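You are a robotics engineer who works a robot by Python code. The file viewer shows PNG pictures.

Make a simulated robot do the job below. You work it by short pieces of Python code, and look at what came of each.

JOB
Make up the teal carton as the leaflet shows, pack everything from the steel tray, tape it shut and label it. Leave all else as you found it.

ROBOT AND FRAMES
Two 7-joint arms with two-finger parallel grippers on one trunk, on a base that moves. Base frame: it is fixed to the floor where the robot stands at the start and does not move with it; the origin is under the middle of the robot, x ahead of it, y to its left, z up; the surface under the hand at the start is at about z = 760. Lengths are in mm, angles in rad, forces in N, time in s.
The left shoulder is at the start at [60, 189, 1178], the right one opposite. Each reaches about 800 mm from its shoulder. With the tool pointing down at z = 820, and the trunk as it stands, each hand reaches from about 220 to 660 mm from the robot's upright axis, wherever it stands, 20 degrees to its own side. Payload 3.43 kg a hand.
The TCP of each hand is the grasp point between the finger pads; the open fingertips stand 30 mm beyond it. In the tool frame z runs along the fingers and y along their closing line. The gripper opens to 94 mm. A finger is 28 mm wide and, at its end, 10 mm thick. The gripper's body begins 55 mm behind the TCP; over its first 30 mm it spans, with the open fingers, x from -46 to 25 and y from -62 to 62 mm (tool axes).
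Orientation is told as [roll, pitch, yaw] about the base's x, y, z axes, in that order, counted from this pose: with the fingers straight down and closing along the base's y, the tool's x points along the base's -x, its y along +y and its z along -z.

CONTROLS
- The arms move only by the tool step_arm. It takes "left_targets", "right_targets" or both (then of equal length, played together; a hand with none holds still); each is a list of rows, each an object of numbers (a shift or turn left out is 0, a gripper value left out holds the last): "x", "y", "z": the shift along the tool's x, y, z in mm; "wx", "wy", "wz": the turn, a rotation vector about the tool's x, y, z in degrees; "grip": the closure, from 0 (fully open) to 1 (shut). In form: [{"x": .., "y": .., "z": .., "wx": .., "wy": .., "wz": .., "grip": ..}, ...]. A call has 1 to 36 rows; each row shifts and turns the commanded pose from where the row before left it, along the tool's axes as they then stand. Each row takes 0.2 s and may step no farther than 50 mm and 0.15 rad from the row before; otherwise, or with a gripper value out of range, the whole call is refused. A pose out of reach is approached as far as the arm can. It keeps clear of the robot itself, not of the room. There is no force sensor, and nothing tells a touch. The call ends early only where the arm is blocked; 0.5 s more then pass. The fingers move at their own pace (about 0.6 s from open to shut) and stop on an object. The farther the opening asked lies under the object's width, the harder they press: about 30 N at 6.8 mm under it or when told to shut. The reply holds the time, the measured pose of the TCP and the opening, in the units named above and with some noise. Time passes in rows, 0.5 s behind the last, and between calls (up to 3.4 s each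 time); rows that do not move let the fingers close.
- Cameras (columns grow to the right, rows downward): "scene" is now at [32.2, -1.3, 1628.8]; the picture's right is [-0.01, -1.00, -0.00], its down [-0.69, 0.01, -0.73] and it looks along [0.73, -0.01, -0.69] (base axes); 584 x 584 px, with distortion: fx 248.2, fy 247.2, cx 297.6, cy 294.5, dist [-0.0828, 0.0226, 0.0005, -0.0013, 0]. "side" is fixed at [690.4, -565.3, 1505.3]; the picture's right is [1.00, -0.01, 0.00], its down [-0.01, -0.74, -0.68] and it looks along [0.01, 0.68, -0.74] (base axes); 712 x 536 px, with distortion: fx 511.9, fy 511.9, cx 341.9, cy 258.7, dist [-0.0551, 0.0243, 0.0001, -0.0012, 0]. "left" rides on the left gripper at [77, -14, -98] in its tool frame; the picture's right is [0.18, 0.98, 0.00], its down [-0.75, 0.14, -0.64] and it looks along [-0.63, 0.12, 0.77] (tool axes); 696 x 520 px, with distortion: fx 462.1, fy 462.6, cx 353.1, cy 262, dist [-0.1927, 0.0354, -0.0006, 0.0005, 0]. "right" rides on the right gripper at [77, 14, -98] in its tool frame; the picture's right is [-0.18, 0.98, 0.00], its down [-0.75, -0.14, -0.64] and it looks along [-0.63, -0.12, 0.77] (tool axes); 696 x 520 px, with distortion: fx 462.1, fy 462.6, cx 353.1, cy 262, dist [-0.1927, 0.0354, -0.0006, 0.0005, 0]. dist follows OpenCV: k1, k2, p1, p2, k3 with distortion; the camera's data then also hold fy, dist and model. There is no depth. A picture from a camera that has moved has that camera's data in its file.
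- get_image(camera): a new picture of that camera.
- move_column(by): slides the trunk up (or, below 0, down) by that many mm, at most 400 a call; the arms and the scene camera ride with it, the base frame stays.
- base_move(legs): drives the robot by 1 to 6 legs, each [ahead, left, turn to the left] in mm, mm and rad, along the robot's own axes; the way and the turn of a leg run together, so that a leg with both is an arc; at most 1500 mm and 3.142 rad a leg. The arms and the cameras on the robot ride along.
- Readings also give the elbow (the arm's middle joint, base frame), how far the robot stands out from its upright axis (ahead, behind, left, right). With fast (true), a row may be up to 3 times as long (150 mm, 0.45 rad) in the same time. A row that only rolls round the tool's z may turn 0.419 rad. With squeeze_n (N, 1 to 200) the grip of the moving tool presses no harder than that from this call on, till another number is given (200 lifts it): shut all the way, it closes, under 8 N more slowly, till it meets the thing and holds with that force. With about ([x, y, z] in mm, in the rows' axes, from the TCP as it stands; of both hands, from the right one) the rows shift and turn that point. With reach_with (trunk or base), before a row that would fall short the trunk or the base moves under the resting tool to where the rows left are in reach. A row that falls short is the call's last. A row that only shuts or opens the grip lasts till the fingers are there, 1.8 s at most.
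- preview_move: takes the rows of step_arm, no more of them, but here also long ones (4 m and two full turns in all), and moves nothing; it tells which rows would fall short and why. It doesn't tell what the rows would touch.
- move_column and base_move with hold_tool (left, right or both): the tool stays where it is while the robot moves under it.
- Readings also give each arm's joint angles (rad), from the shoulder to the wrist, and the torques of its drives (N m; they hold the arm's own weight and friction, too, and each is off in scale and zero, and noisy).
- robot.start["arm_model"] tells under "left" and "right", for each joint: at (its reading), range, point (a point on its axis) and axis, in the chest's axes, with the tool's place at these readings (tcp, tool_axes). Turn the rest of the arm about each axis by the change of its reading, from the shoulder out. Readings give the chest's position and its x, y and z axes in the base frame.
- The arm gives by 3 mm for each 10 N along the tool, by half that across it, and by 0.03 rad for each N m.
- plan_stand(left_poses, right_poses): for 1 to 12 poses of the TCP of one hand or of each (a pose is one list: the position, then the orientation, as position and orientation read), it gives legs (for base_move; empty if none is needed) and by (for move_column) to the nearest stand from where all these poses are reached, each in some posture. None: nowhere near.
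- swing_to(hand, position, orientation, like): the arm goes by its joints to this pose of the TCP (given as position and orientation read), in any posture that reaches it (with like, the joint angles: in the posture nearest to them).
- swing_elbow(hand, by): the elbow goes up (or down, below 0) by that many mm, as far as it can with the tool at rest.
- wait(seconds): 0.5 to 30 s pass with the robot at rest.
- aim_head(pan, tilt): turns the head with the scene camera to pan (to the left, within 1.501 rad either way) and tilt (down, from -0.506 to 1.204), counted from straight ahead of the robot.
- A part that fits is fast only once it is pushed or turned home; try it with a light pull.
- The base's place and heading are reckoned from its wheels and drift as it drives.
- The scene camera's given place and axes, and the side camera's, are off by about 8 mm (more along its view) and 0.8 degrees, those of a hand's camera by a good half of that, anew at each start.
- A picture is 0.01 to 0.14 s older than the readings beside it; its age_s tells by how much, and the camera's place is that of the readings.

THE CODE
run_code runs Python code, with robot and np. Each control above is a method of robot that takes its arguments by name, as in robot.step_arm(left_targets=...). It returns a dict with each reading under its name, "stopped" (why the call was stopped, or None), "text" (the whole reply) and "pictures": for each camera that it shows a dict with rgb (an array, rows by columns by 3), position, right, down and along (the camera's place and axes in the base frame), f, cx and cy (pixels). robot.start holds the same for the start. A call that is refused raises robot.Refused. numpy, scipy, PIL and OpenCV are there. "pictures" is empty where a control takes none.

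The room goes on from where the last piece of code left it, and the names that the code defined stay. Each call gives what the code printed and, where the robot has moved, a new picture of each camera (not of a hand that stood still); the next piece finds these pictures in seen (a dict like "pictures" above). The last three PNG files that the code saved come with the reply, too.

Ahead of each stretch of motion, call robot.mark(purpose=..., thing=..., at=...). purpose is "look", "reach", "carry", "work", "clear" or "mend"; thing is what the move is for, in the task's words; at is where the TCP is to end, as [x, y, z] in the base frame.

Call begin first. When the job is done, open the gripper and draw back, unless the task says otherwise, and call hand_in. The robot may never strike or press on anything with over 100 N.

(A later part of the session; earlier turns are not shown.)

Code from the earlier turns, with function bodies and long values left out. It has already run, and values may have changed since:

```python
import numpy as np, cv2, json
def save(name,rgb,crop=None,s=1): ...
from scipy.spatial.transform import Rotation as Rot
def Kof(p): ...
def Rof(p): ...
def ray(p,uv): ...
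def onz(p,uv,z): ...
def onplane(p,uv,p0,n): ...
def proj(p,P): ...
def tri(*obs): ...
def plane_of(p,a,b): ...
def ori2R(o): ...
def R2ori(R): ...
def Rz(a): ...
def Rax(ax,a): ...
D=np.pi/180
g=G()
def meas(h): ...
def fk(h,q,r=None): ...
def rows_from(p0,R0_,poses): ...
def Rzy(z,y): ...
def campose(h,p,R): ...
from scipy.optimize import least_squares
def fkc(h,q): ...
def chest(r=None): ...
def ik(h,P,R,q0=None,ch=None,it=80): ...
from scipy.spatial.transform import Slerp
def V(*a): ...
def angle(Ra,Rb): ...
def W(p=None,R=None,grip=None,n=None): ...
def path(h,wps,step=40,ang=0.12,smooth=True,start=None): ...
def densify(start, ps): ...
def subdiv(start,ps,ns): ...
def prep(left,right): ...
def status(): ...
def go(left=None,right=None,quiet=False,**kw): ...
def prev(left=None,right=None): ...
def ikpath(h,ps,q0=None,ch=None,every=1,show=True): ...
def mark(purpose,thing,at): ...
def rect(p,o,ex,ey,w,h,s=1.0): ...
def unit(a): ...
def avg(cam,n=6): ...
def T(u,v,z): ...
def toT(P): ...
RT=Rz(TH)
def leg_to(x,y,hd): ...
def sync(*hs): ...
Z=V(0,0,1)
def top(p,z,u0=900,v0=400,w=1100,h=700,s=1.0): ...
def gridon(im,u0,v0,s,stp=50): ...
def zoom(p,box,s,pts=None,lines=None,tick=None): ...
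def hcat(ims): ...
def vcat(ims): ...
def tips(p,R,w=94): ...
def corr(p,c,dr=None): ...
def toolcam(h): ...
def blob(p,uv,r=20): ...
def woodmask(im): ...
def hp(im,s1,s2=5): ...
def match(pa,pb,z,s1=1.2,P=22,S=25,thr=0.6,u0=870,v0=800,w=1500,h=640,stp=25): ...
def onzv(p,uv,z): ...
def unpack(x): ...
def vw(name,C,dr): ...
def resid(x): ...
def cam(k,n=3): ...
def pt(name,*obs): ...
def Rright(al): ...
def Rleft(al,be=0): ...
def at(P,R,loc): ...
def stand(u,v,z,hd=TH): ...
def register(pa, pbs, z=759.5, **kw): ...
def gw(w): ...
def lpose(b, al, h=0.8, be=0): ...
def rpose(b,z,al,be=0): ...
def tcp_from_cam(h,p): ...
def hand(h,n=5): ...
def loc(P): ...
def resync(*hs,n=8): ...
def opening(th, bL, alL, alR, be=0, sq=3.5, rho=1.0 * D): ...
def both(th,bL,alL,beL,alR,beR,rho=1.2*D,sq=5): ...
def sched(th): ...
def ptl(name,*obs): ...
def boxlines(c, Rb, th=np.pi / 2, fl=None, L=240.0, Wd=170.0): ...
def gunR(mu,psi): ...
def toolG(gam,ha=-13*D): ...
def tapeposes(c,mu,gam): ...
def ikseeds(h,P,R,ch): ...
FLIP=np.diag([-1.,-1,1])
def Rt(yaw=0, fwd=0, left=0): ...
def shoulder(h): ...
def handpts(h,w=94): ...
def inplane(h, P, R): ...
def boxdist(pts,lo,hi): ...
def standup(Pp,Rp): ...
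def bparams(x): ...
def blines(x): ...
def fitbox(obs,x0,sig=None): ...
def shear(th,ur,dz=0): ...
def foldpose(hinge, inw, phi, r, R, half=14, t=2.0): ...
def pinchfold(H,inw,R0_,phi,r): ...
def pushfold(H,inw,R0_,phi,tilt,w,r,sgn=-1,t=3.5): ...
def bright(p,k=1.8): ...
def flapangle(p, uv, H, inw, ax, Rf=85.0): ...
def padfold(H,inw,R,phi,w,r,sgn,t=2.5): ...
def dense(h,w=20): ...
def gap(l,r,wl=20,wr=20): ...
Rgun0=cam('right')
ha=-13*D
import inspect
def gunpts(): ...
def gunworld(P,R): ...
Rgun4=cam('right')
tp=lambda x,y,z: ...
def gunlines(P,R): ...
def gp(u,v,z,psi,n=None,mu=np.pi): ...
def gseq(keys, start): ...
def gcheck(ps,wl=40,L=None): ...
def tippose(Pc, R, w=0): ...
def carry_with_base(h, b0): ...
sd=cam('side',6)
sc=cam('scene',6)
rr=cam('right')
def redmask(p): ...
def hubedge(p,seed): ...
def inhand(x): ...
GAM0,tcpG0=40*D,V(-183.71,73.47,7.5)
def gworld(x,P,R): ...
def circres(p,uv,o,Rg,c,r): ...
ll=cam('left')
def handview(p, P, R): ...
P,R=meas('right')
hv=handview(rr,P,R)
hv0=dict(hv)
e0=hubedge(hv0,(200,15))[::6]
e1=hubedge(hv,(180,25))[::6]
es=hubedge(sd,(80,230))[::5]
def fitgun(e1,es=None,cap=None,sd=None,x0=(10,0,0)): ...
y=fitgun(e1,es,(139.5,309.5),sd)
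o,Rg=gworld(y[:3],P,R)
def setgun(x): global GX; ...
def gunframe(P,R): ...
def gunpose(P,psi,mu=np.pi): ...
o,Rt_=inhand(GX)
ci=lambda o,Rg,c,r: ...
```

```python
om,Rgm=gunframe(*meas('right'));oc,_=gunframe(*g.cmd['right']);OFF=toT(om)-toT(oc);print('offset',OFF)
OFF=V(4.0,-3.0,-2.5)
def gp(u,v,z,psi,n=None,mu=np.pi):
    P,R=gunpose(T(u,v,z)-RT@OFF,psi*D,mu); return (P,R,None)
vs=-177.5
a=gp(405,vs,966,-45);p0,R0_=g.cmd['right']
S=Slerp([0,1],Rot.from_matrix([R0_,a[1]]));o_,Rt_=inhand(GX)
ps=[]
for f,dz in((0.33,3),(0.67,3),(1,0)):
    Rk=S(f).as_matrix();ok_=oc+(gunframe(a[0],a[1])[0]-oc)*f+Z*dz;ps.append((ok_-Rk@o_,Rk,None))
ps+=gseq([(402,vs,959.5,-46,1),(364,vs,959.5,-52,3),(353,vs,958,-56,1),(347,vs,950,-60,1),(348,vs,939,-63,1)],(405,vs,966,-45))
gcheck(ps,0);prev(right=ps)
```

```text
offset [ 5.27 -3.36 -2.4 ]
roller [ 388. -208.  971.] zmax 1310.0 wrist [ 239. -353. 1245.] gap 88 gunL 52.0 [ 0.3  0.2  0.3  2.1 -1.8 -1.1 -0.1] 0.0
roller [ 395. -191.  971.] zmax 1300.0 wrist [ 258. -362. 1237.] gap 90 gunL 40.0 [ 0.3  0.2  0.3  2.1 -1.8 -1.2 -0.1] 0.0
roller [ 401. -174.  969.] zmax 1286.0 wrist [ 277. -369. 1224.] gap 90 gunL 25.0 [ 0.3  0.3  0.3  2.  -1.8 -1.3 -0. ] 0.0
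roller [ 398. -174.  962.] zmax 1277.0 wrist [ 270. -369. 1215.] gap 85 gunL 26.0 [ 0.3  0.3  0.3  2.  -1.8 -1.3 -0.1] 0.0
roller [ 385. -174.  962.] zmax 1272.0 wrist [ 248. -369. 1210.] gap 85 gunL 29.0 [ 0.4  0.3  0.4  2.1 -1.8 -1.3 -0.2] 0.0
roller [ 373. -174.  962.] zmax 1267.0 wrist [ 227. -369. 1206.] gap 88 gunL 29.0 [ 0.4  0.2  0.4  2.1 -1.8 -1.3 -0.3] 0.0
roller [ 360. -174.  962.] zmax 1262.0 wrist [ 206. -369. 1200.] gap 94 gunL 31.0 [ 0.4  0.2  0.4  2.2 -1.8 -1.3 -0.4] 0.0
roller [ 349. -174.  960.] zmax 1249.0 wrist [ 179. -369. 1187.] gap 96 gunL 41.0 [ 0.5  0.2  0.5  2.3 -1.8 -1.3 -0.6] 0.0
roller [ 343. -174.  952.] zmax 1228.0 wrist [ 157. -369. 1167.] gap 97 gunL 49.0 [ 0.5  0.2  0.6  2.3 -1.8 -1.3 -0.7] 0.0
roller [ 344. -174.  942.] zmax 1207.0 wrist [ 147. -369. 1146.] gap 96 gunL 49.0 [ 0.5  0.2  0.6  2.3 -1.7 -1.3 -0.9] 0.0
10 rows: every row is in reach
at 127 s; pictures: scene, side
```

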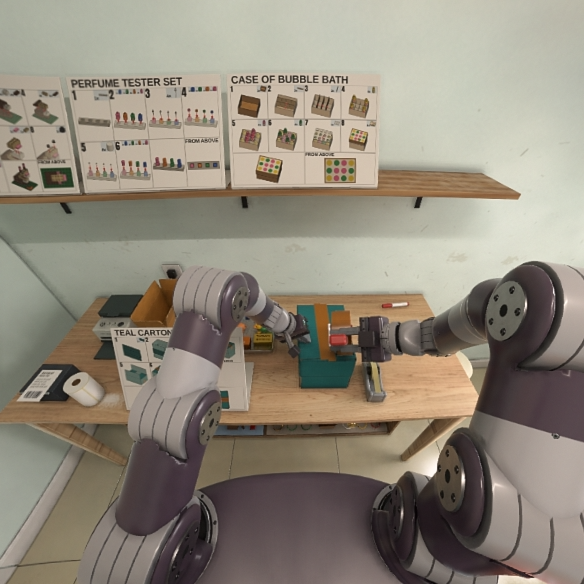

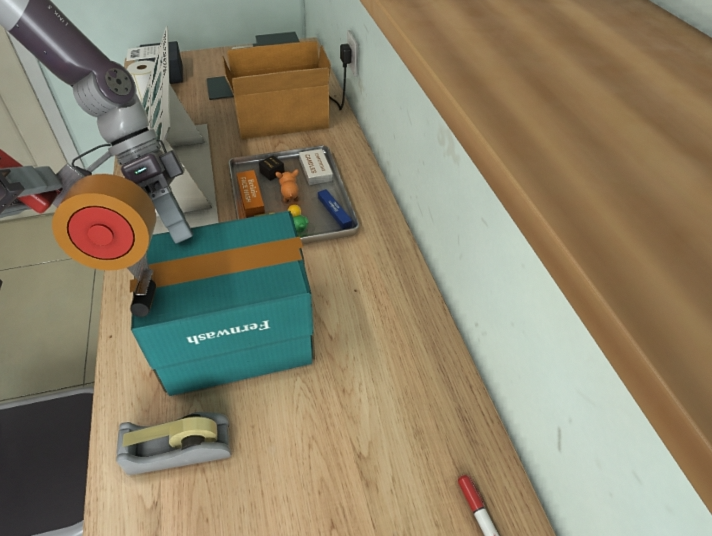

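```python
mark('mend','tape on the bottom seam',ps[-1][0])
go(right=ps)
sd=cam('side',6);sc=cam('scene',6);rr=cam('right')
print(toT(gunframe(*meas('right'))[0]))
save('a.png',zoom(sd,(40,200,200,370),5,lines=gunlines(*meas('right'))[:2]))
save('b.png',zoom(sc,(280,295,370,400),9))
```

```text
left [444.9   5.7 979.4] ori [-0.55 -0.23  0.39] w 0.0 | err [1.1 2.2 6.8] 0.01 q [-0.28  0.92 -0.13  1.79 -1.85 -0.42  2.32] tq [-0.2  -9.37 -5.04 -1.53 -0.12  0.35 -0.04]
right [ 258.4 -125.2 1086. ] ori [-1.22 -0.6   2.82] w 26.2 | err [ 4.2  1.3 -2.4] 0.018 q [ 0.52  0.2   0.64  2.27 -1.73 -1.29 -0.9 ] tq [-0.26 -8.39 -8.28 -1.36  0.17 -2.24 -0.25]
t 129.6 base [-81.5, -92.4, 0.248] chest [-80.2, -94.8, 1176.4] stopped None
[ 350.77 -175.44  941.1 ]
at 130 s; pictures: scene, right, side, a.png, b.png
```

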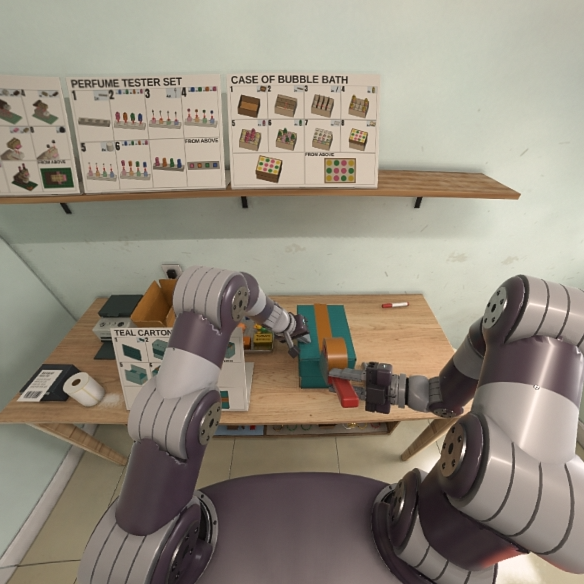

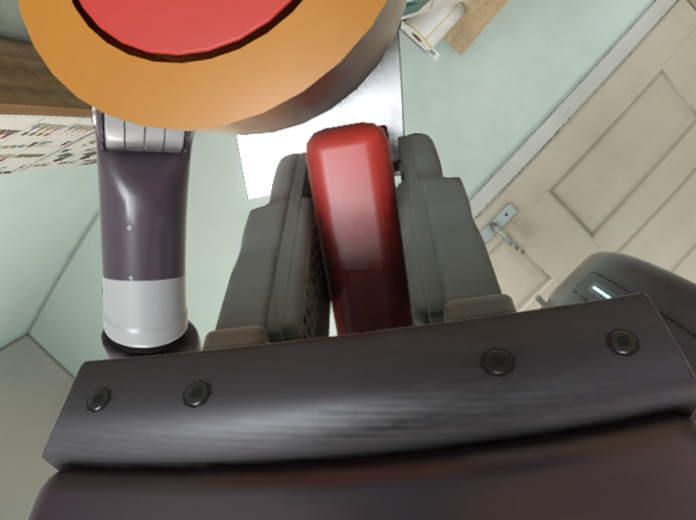

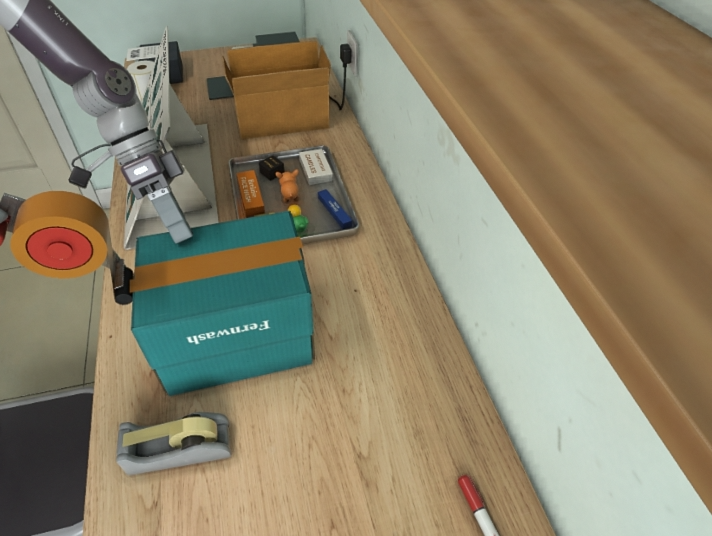

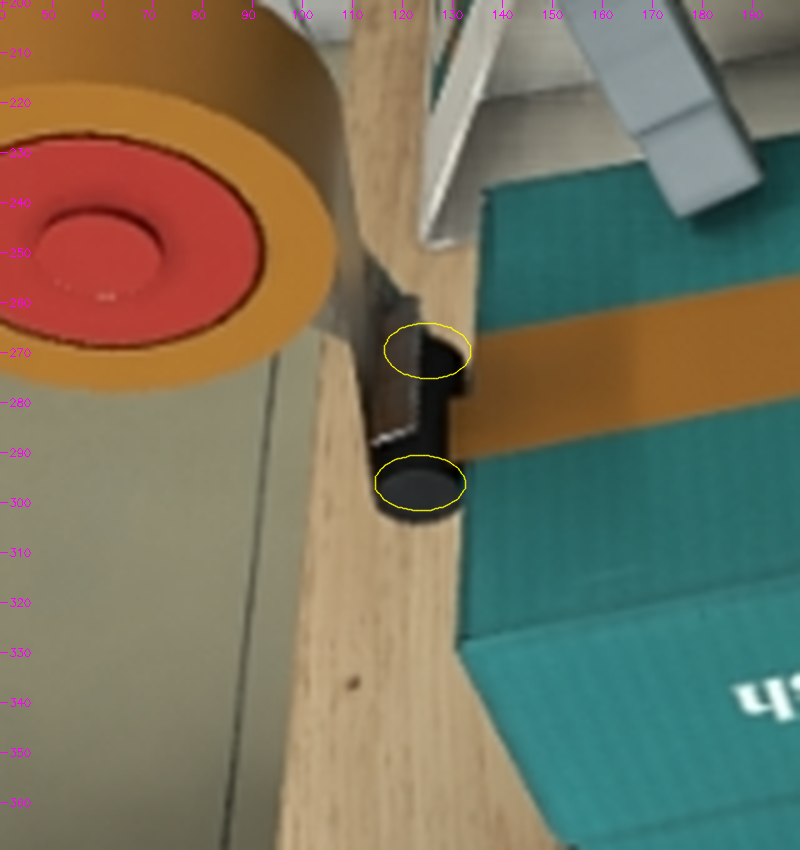

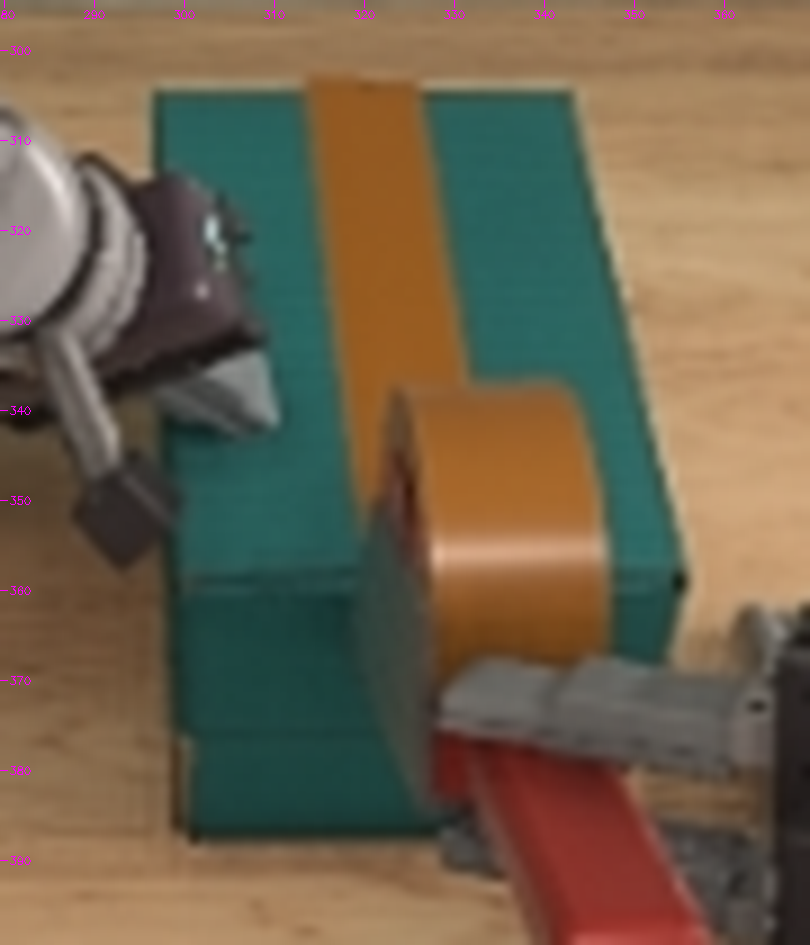

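```python
ps=gseq([(354,vs,932,-64,1),(354.5,vs,882,-64,4)],(348,vs,939,-63))
mark('work','tape on the bottom seam',ps[-1][0])
go(right=ps)
sd=cam('side',6);sc=cam('scene',6);rr=cam('right')
print(toT(gunframe(*meas('right'))[0]))
save('a.png',zoom(sd,(40,200,200,400),5,lines=gunlines(*meas('right'))[:2]))
save('b.png',zoom(sc,(280,295,370,400),9))
```

```text
left [445.1   5.7 979.5] ori [-0.55 -0.23  0.39] w 0.0 | err [1.3 2.2 6.9] 0.01 q [-0.28  0.92 -0.13  1.79 -1.85 -0.42  2.32] tq [-0.63 -9.91 -4.94 -1.45 -0.17  0.27 -0.07]
right [ 261.6 -125.6 1025.8] ori [-1.23 -0.6   2.83] w 26.3 | err [ 3.5 -0.  -3.4] 0.005 q [ 0.52  0.4   0.76  2.11 -1.68 -1.28 -1.08] tq [ 0.63 -9.48 -8.64 -1.33  0.42 -2.47 -0.63]
t 131.1 base [-81.5, -92.4, 0.248] chest [-80.4, -94.9, 1176.4] stopped None
[ 354.59 -175.47  881.71]
at 131 s; pictures: scene, right, side, a.png, b.png
```

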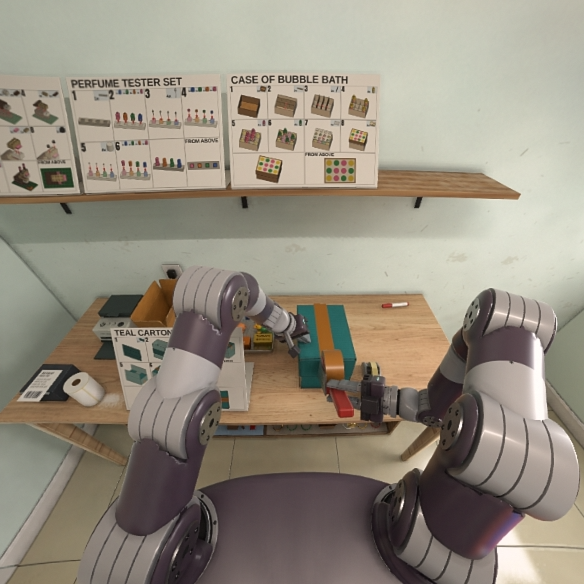

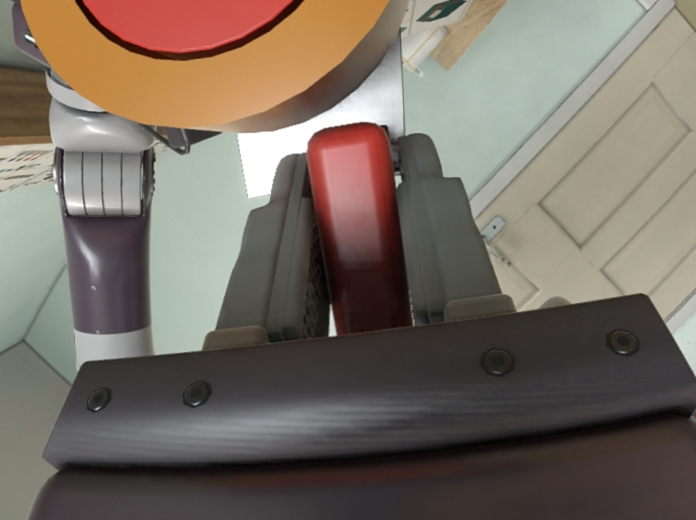

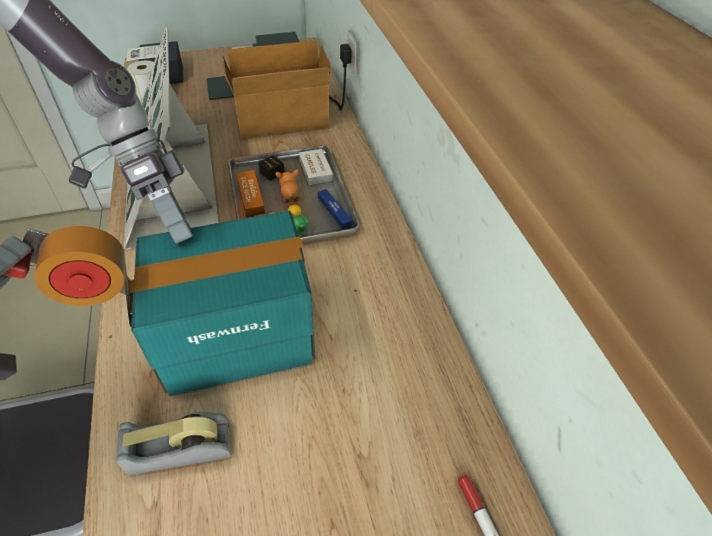

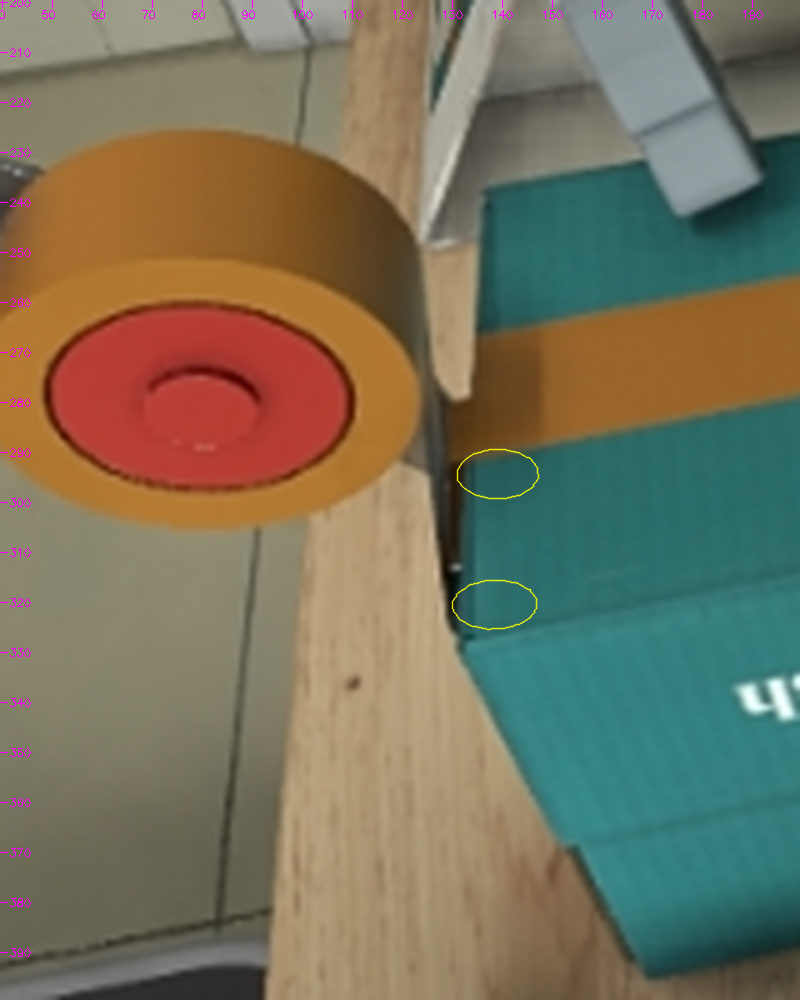

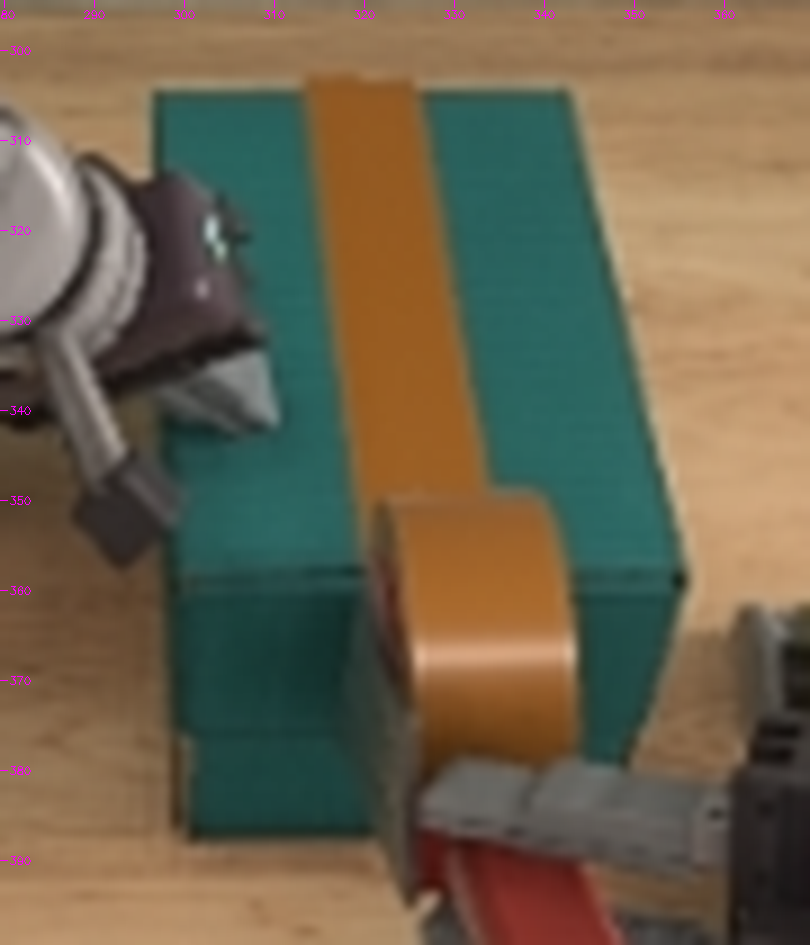

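```python
ps=gseq([(355,vs,884,-53,2),(350,vs,890,-40,2)],(354.5,vs,882,-64))
mark('work','cut the tape',ps[-1][0])
go(right=ps)
print(toT(gunframe(*meas('right'))[0]))
sd=cam('side',4)
save('a.png',zoom(sd,(40,200,200,400),5,lines=gunlines(*meas('right'))[:2]))
ps=gseq([(325,vs-5,900,-38,2),(300,vs-60,960,-38,4)],(350,vs,890,-40))
gcheck(ps,0)
mark('clear','tape gun',ps[-1][0])
go(right=ps)
sd=cam('side',6);sc=cam('scene',6)
save('b.png',zoom(sc,(280,295,370,400),9))
```

```text
left [446.9   5.4 979.6] ori [-0.55 -0.24  0.39] w 0.0 | err [3.1 1.9 7. ] 0.016 q [-0.28  0.92 -0.13  1.78 -1.83 -0.42  2.31] tq [-1.14 -9.1  -3.72  0.16 -0.44 -0.35 -0.04]
right [ 322.1 -109.8 1078.2] ori [-0.87 -0.92  2.57] w 26.6 | err [ 0.4 -0.2  0.4] 0.009 q [ 0.37  0.37  0.44  2.05 -1.82 -1.22 -0.23] tq [  0.11  -9.96 -10.23  -4.82   1.83  -1.05  -0.7 ]
t 132.5 base [-81.5, -92.4, 0.248] chest [-80.4, -95.0, 1176.4] stopped None
[ 347.78 -175.41  893.36]
roller [ 334. -177.  898.] zmax 1228.0 wrist [ 237. -371. 1164.] gap 70 gunL 30.0 [ 0.4  0.3  0.4  2.1 -1.8 -1.2 -0.2] 0.0
roller [ 321. -180.  902.] zmax 1235.0 wrist [ 229. -374. 1171.] gap 75 gunL 35.0 [ 0.4  0.3  0.4  2.1 -1.9 -1.2 -0.2] 0.0
roller [ 315. -193.  917.] zmax 1250.0 wrist [ 223. -388. 1186.] gap 95 gunL 50.0 [ 0.5  0.3  0.4  2.1 -1.9 -1.3 -0.1] 0.0
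roller [ 308. -207.  932.] zmax 1265.0 wrist [ 217. -401. 1201.] gap 115 gunL 64.0 [ 0.5  0.2  0.4  2.1 -2.  -1.3 -0.1] 0.0
roller [ 302. -221.  947.] zmax 1280.0 wrist [ 210. -415. 1216.] gap 136 gunL 82.0 [ 0.6  0.2  0.3  2.1 -2.1 -1.3 -0.1] 0.0
roller [ 296. -234.  962.] zmax 1295.0 wrist [ 204. -429. 1231.] gap 155 gunL 98.0 [ 0.6  0.2  0.3  2.1 -2.1 -1.4 -0. ] 0.0
left [446.8   5.5 979.4] ori [-0.55 -0.24  0.39] w 0.0 | err [3.  2.  6.8] 0.016 q [-0.28  0.92 -0.13  1.79 -1.84 -0.42  2.31] tq [-1.01 -9.09 -3.88 -0.58 -0.42 -0.09  0.  ]
right [ 294.5 -177.7 1147.4] ori [-0.85 -0.93  2.56] w 26.5 | err [ 0.4  0.7 -2.4] 0.031 q [ 0.61  0.18  0.33  2.15 -2.09 -1.38 -0.06] tq [ 0.04 -8.64 -8.67 -2.96  0.98 -1.9  -0.22]
t 134.8 base [-81.5, -92.4, 0.248] chest [-79.6, -94.8, 1176.4] stopped None
at 135 s; pictures: scene, right, side, a.png, b.png
```

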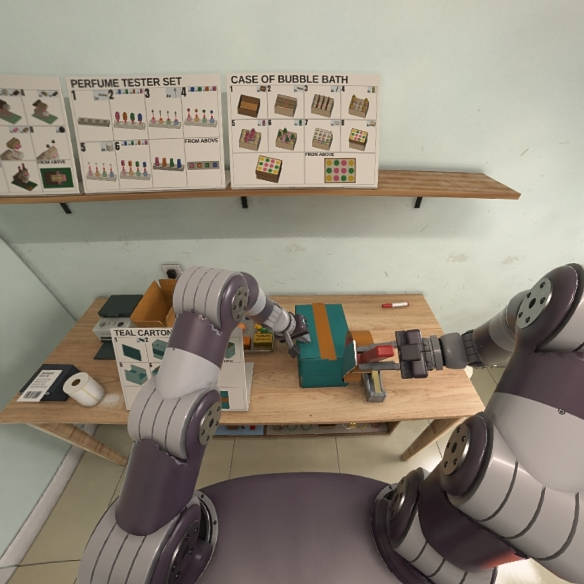

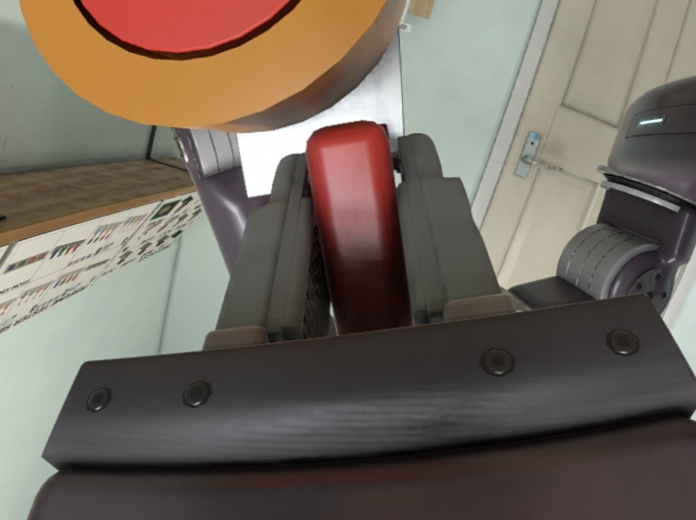

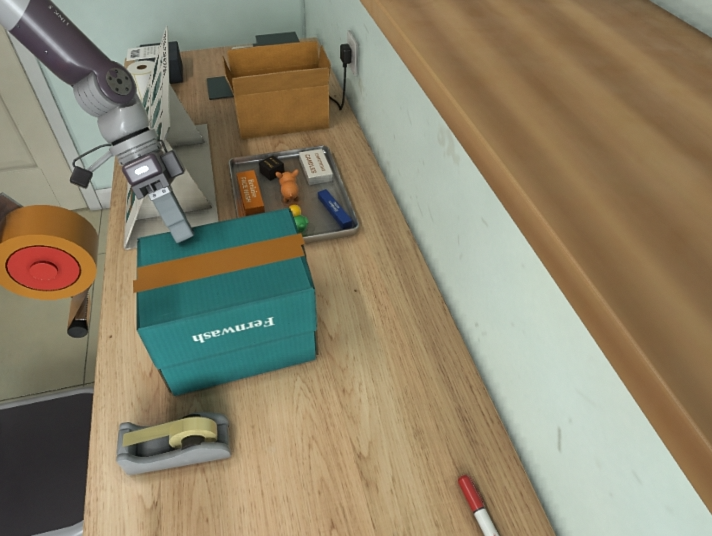

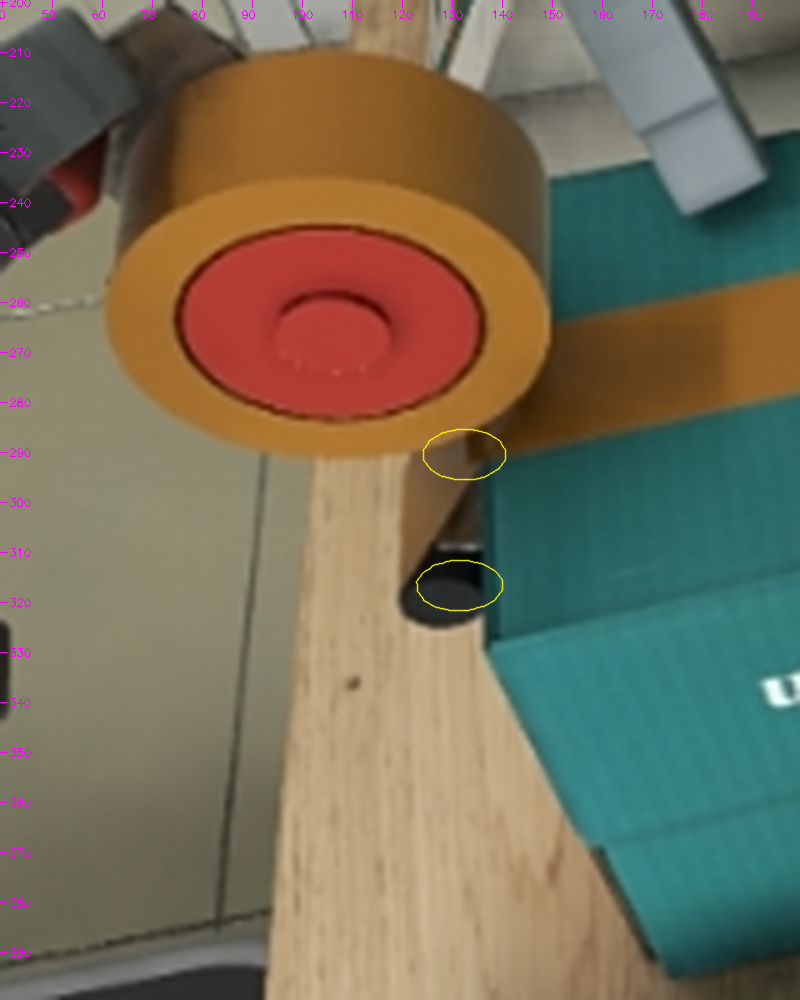

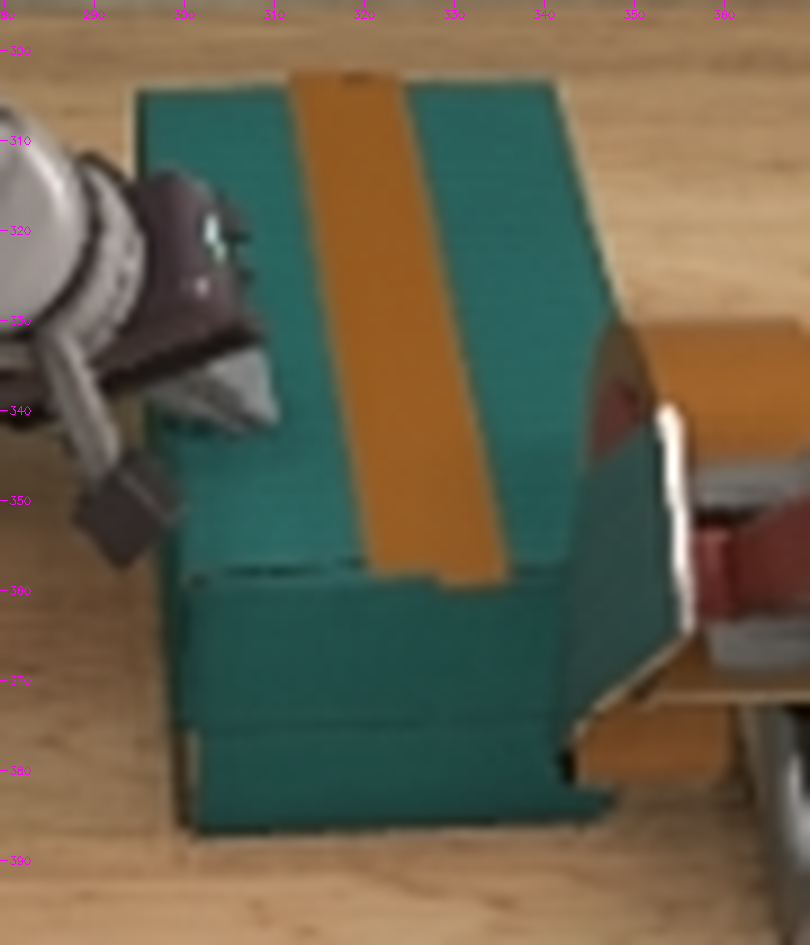

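```python
def gunrect(p,o,Rg,z,s=4):
    # gun plane: x to the right (from -200 to 30), y up (from 150 to -30)
    im=rect(p,o+Rg@V(-200,150,z),Rg[:,0],-Rg[:,1],230,180,s).copy()
    for x in range(-200,31,20): cv2.line(im,(int((x+200)*s),0),(int((x+200)*s),10),(255,0,255),1);cv2.putText(im,str(x),(int((x+200)*s)-10,22),0,0.4,(255,0,255),1)
    for y_ in range(-20,151,20): cv2.line(im,(0,int((150-y_)*s)),(10,int((150-y_)*s)),(255,0,255),1);cv2.putText(im,str(y_),(12,int((150-y_)*s)+4),0,0.4,(255,0,255),1)
    cv2.circle(im,(int(200*s),int(150*s)),int(12*s),(255,255,0),1);return im
save('a.png',gunrect(Rgun0,T(611,-630,787.5),RT,-25.5))
o,Rg=gunframe(*meas('right'))
save('b.png',gunrect(sc,o,Rg,-27.5))
save('c.png',hcat([zoom(sd,(40,260,130,350),8,lines=gunlines(*meas('right'))[:2]),zoom(sd,(285,225,325,270),16)]))
```

```text
at 135 s; pictures: a.png, b.png, c.png
```

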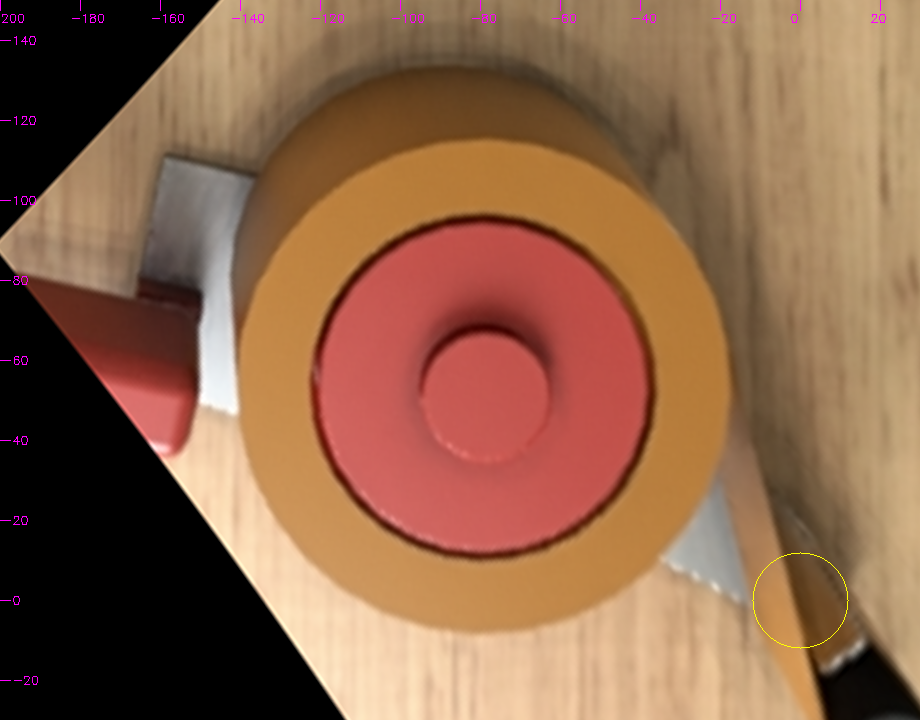

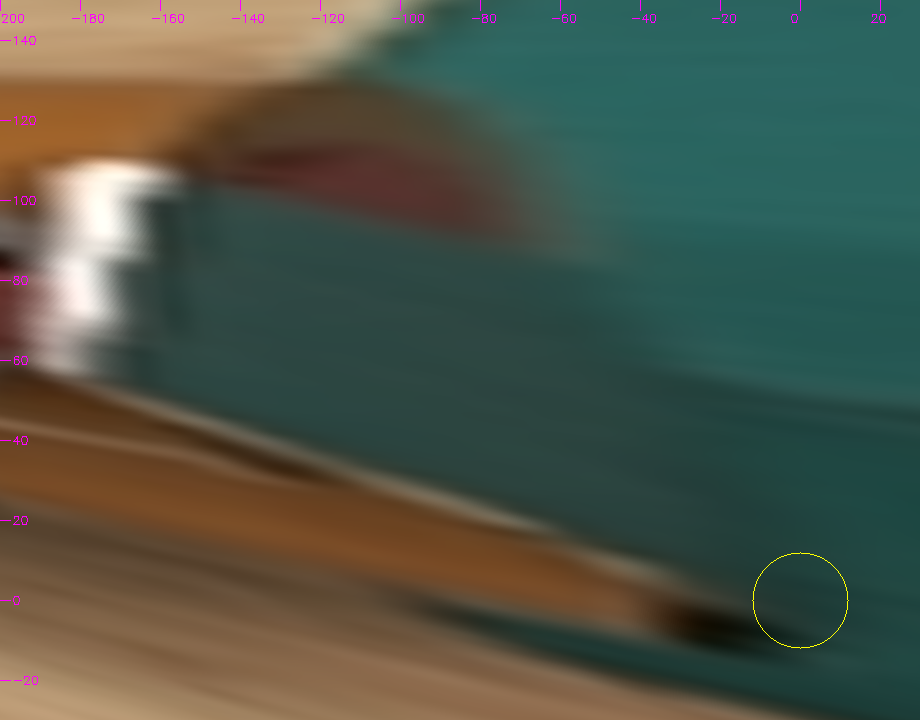

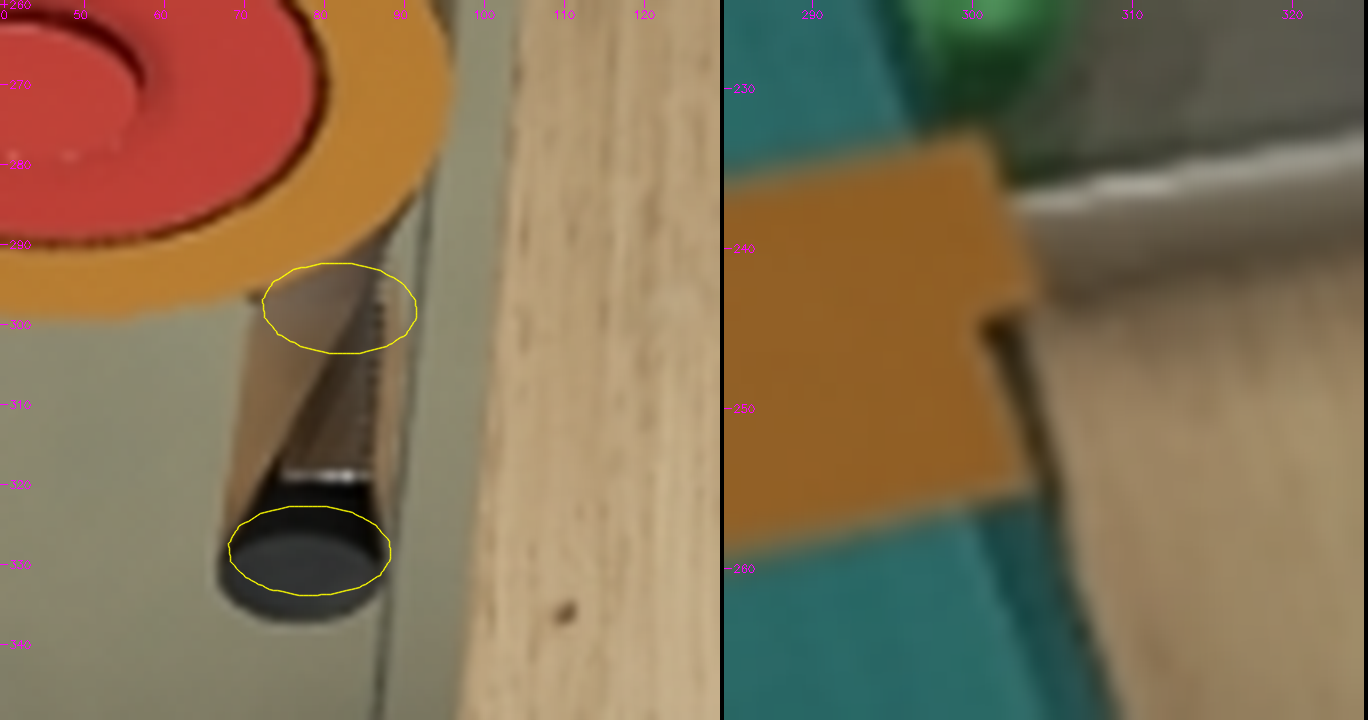

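```python
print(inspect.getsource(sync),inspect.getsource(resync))
save('a.png',zoom(sd,(120,200,330,400),4.5))
for uv in[(137.6,328.6),(312.5,288)]: print(uv,toT(onz(sd,uv,948)).round(1))
o,Rg=gunframe(*meas('right'));print(toT(o),RT.T@Rg)
print('cap',toT(onz(sd,(77,331.7),toT(o)[2])).round(1))
OFF=V(0,0,0)
for psi in(-75,-85,-95):
    q=None
    for u,z in((400,960),(352,948),(352,885)):
        x=gp(u,-176,z,psi);q,e,a,pts=ik('right',x[0],x[1],q)
        print(psi,u,z,toT(x[0]).round(),q.round(2),round(e,1),'wrist',toT(pts[5]).round(),'elb',toT(pts[3]).round(),round(gap(meas('left'),x,0,26)))
```

```text
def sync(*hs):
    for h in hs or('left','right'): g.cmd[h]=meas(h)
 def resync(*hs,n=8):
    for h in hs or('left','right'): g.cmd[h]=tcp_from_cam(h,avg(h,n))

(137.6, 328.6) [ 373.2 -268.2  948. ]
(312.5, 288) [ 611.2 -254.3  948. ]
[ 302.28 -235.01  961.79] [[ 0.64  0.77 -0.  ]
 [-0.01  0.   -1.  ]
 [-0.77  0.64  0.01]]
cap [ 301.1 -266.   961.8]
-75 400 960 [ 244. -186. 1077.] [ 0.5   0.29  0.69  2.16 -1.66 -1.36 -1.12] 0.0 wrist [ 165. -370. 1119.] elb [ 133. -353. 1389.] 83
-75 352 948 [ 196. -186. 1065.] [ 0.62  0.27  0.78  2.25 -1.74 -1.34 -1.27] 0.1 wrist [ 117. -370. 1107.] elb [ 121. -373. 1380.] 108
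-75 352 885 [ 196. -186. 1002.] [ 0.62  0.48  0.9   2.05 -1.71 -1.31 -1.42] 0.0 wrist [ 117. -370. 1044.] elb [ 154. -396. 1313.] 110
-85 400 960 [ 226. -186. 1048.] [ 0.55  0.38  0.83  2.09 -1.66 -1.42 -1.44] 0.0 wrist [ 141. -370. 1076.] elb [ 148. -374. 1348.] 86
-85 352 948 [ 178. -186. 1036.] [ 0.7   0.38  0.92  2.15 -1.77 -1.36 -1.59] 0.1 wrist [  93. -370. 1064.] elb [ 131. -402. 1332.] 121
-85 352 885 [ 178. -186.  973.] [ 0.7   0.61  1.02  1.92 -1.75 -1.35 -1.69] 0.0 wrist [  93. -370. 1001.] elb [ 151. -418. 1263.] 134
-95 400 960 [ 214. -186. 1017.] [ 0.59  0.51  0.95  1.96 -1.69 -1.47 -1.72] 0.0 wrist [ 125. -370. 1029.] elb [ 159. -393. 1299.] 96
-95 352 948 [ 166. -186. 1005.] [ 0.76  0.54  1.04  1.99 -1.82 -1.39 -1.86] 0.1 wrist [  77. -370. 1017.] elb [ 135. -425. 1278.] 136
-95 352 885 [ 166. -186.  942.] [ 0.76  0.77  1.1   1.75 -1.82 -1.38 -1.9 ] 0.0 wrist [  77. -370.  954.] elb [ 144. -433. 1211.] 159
at 135 s; pictures: a.png
```

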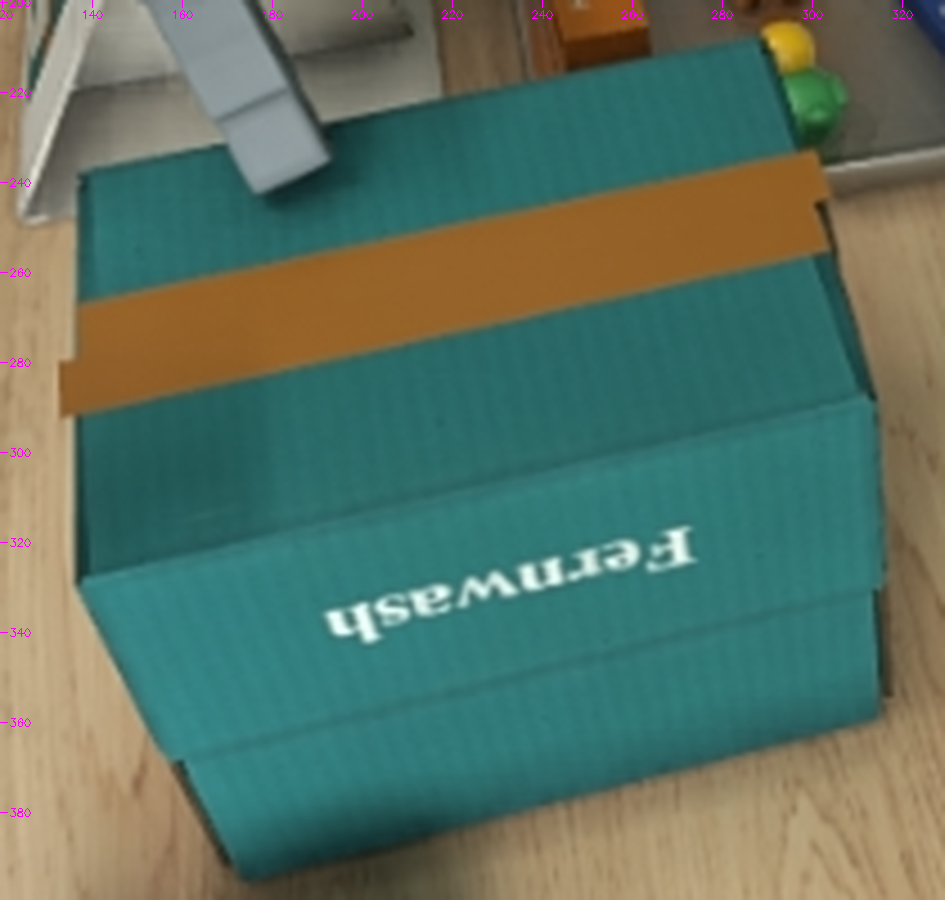

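```python
sync('right')
MU=np.pi+2.2*D
def gp(u,v,z,psi,n=None):
    P,R=gunpose(T(u,v,z),psi*D,MU); return (P,R,None)
vs=-177.5
o,Rg=gunframe(*g.cmd['right'])
ps=path('right',[W(*gp(335,-210,985,-56)[:2],n=3),W(*gp(392,vs+1,972,-78)[:2],n=4),W(*gp(396,vs+1,958.5,-80)[:2],n=2)])
ps+=gseq([(371,vs,958.5,-80,2),(362,vs,959,-80,1),(356,vs,954,-80,1),(355,vs,947,-80,1),(358,vs,941,-80,1),(362,vs,936,-80,1),(362.5,vs,893,-80,5)],(396,vs+1,958.5,-80))
gcheck(ps,0)
for x in ps[:8]:
    G=np.array([toT(p) for p in gunworld(x[0],x[1])]);print(np.linalg.norm(np.maximum(np.maximum(V(368,-270,760)-G,G-V(612,-85,950)),0),axis=1).min().round(),end=' ')
pl,Rl=g.cmd['left']
mark('mend','tape on the bottom seam',ps[-1][0])
go(right=ps,left=[(pl-Z*1.0,Rl,None)])
sd=cam('side',6);sc=cam('scene',6)
print(toT(gunframe(*meas('right'))[0]))
save('a.png',zoom(sd,(100,240,180,340),9))
save('b.png',zoom(sc,(280,295,370,400),9))
```

```text
roller [ 311. -227.  968.] zmax 1286.0 wrist [ 189. -422. 1223.] gap 151 gunL 93.0 [ 0.6  0.2  0.4  2.2 -2.1 -1.4 -0.2] 0.0
roller [ 322. -219.  976.] zmax 1280.0 wrist [ 179. -416. 1218.] gap 147 gunL 89.0 [ 0.6  0.1  0.4  2.2 -2.  -1.4 -0.3] 0.0
roller [ 335. -210.  985.] zmax 1274.0 wrist [ 172. -411. 1212.] gap 143 gunL 83.0 [ 0.6  0.1  0.4  2.2 -2.  -1.4 -0.5] 0.0
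roller [ 351. -201.  988.] zmax 1258.0 wrist [ 167. -402. 1197.] gap 134 gunL 71.0 [ 0.6  0.1  0.5  2.2 -1.9 -1.4 -0.6] 0.0
roller [ 366. -190.  982.] zmax 1231.0 wrist [ 163. -392. 1172.] gap 118 gunL 59.0 [ 0.6  0.2  0.5  2.2 -1.9 -1.4 -0.8] 0.0
roller [ 380. -181.  974.] zmax 1201.0 wrist [ 160. -384. 1143.] gap 104 gunL 47.0 [ 0.6  0.2  0.6  2.2 -1.8 -1.4 -1. ] 0.0
roller [ 392. -176.  972.] zmax 1176.0 wrist [ 157. -380. 1119.] gap 97 gunL 35.0 [ 0.6  0.3  0.7  2.2 -1.7 -1.4 -1.2] 0.0
roller [ 394. -176.  964.] zmax 1164.0 wrist [ 156. -380. 1106.] gap 92 gunL 32.0 [ 0.6  0.3  0.7  2.1 -1.7 -1.4 -1.2] 0.0
roller [ 396. -176.  958.] zmax 1153.0 wrist [ 156. -380. 1097.] gap 90 gunL 30.0 [ 0.6  0.3  0.7  2.1 -1.7 -1.4 -1.3] 0.0
roller [ 383. -177.  958.] zmax 1153.0 wrist [ 143. -381. 1097.] gap 97 gunL 40.0 [ 0.6  0.3  0.8  2.1 -1.8 -1.4 -1.3] 0.0
roller [ 371. -178.  958.] zmax 1153.0 wrist [ 131. -381. 1097.] gap 106 gunL 52.0 [ 0.6  0.3  0.8  2.2 -1.8 -1.4 -1.3] 0.0
roller [ 362. -178.  959.] zmax 1154.0 wrist [ 122. -381. 1097.] gap 112 gunL 57.0 [ 0.6  0.3  0.8  2.2 -1.8 -1.4 -1.3] 0.0
roller [ 356. -178.  954.] zmax 1149.0 wrist [ 116. -381. 1092.] gap 116 gunL 56.0 [ 0.7  0.3  0.8  2.2 -1.8 -1.4 -1.4] 0.0
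roller [ 355. -178.  947.] zmax 1142.0 wrist [ 115. -381. 1085.] gap 115 gunL 56.0 [ 0.7  0.3  0.8  2.2 -1.8 -1.3 -1.4] 0.0
roller [ 358. -178.  941.] zmax 1136.0 wrist [ 118. -381. 1079.] gap 113 gunL 57.0 [ 0.7  0.4  0.8  2.1 -1.8 -1.3 -1.4] 0.1
roller [ 362. -178.  936.] zmax 1131.0 wrist [ 122. -381. 1074.] gap 109 gunL 57.0 [ 0.6  0.4  0.8  2.1 -1.8 -1.4 -1.4] 0.1
roller [ 362. -178.  927.] zmax 1122.0 wrist [ 122. -381. 1065.] gap 109 gunL 56.0 [ 0.6  0.4  0.8  2.1 -1.8 -1.3 -1.4] 0.0
roller [ 362. -178.  919.] zmax 1114.0 wrist [ 122. -381. 1057.] gap 110 gunL 55.0 [ 0.6  0.4  0.9  2.1 -1.8 -1.3 -1.4] 0.0
roller [ 362. -178.  910.] zmax 1105.0 wrist [ 122. -381. 1048.] gap 111 gunL 53.0 [ 0.6  0.5  0.9  2.  -1.8 -1.3 -1.5] 0.0
roller [ 362. -178.  902.] zmax 1097.0 wrist [ 122. -381. 1040.] gap 113 gunL 53.0 [ 0.6  0.5  0.9  2.  -1.8 -1.3 -1.5] 0.0
roller [ 362. -178.  893.] zmax 1088.0 wrist [ 122. -381. 1031.] gap 115 gunL 54.0 [ 0.6  0.5  0.9  2.  -1.8 -1.3 -1.5] 0.0
47.0 41.0 35.0 29.0 20.0 12.0 10.0 2.0 left [446.6   5.2 979.3] ori [-0.55 -0.24  0.39] w 0.0 | err [2.8 1.7 7.7] 0.016 q [-0.28  0.92 -0.13  1.79 -1.83 -0.42  2.31] tq [-1.76 -8.96 -3.79 -0.07 -0.35 -0.38 -0.03]
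right [ 236.7 -140.5  997.1] ori [-1.38 -0.38  2.94] w 26.5 | err [-2.  -0.5  1. ] 0.025 q [ 0.65  0.52  0.9   1.99 -1.78 -1.33 -1.46] tq [ -0.17 -10.09  -7.46   0.07  -0.07  -2.49  -0.56]
t 139.4 base [-81.5, -92.4, 0.248] chest [-79.8, -94.8, 1176.4] stopped None
[ 357.87 -176.32  890.15]
at 139 s; pictures: scene, right, side, a.png, b.png
```

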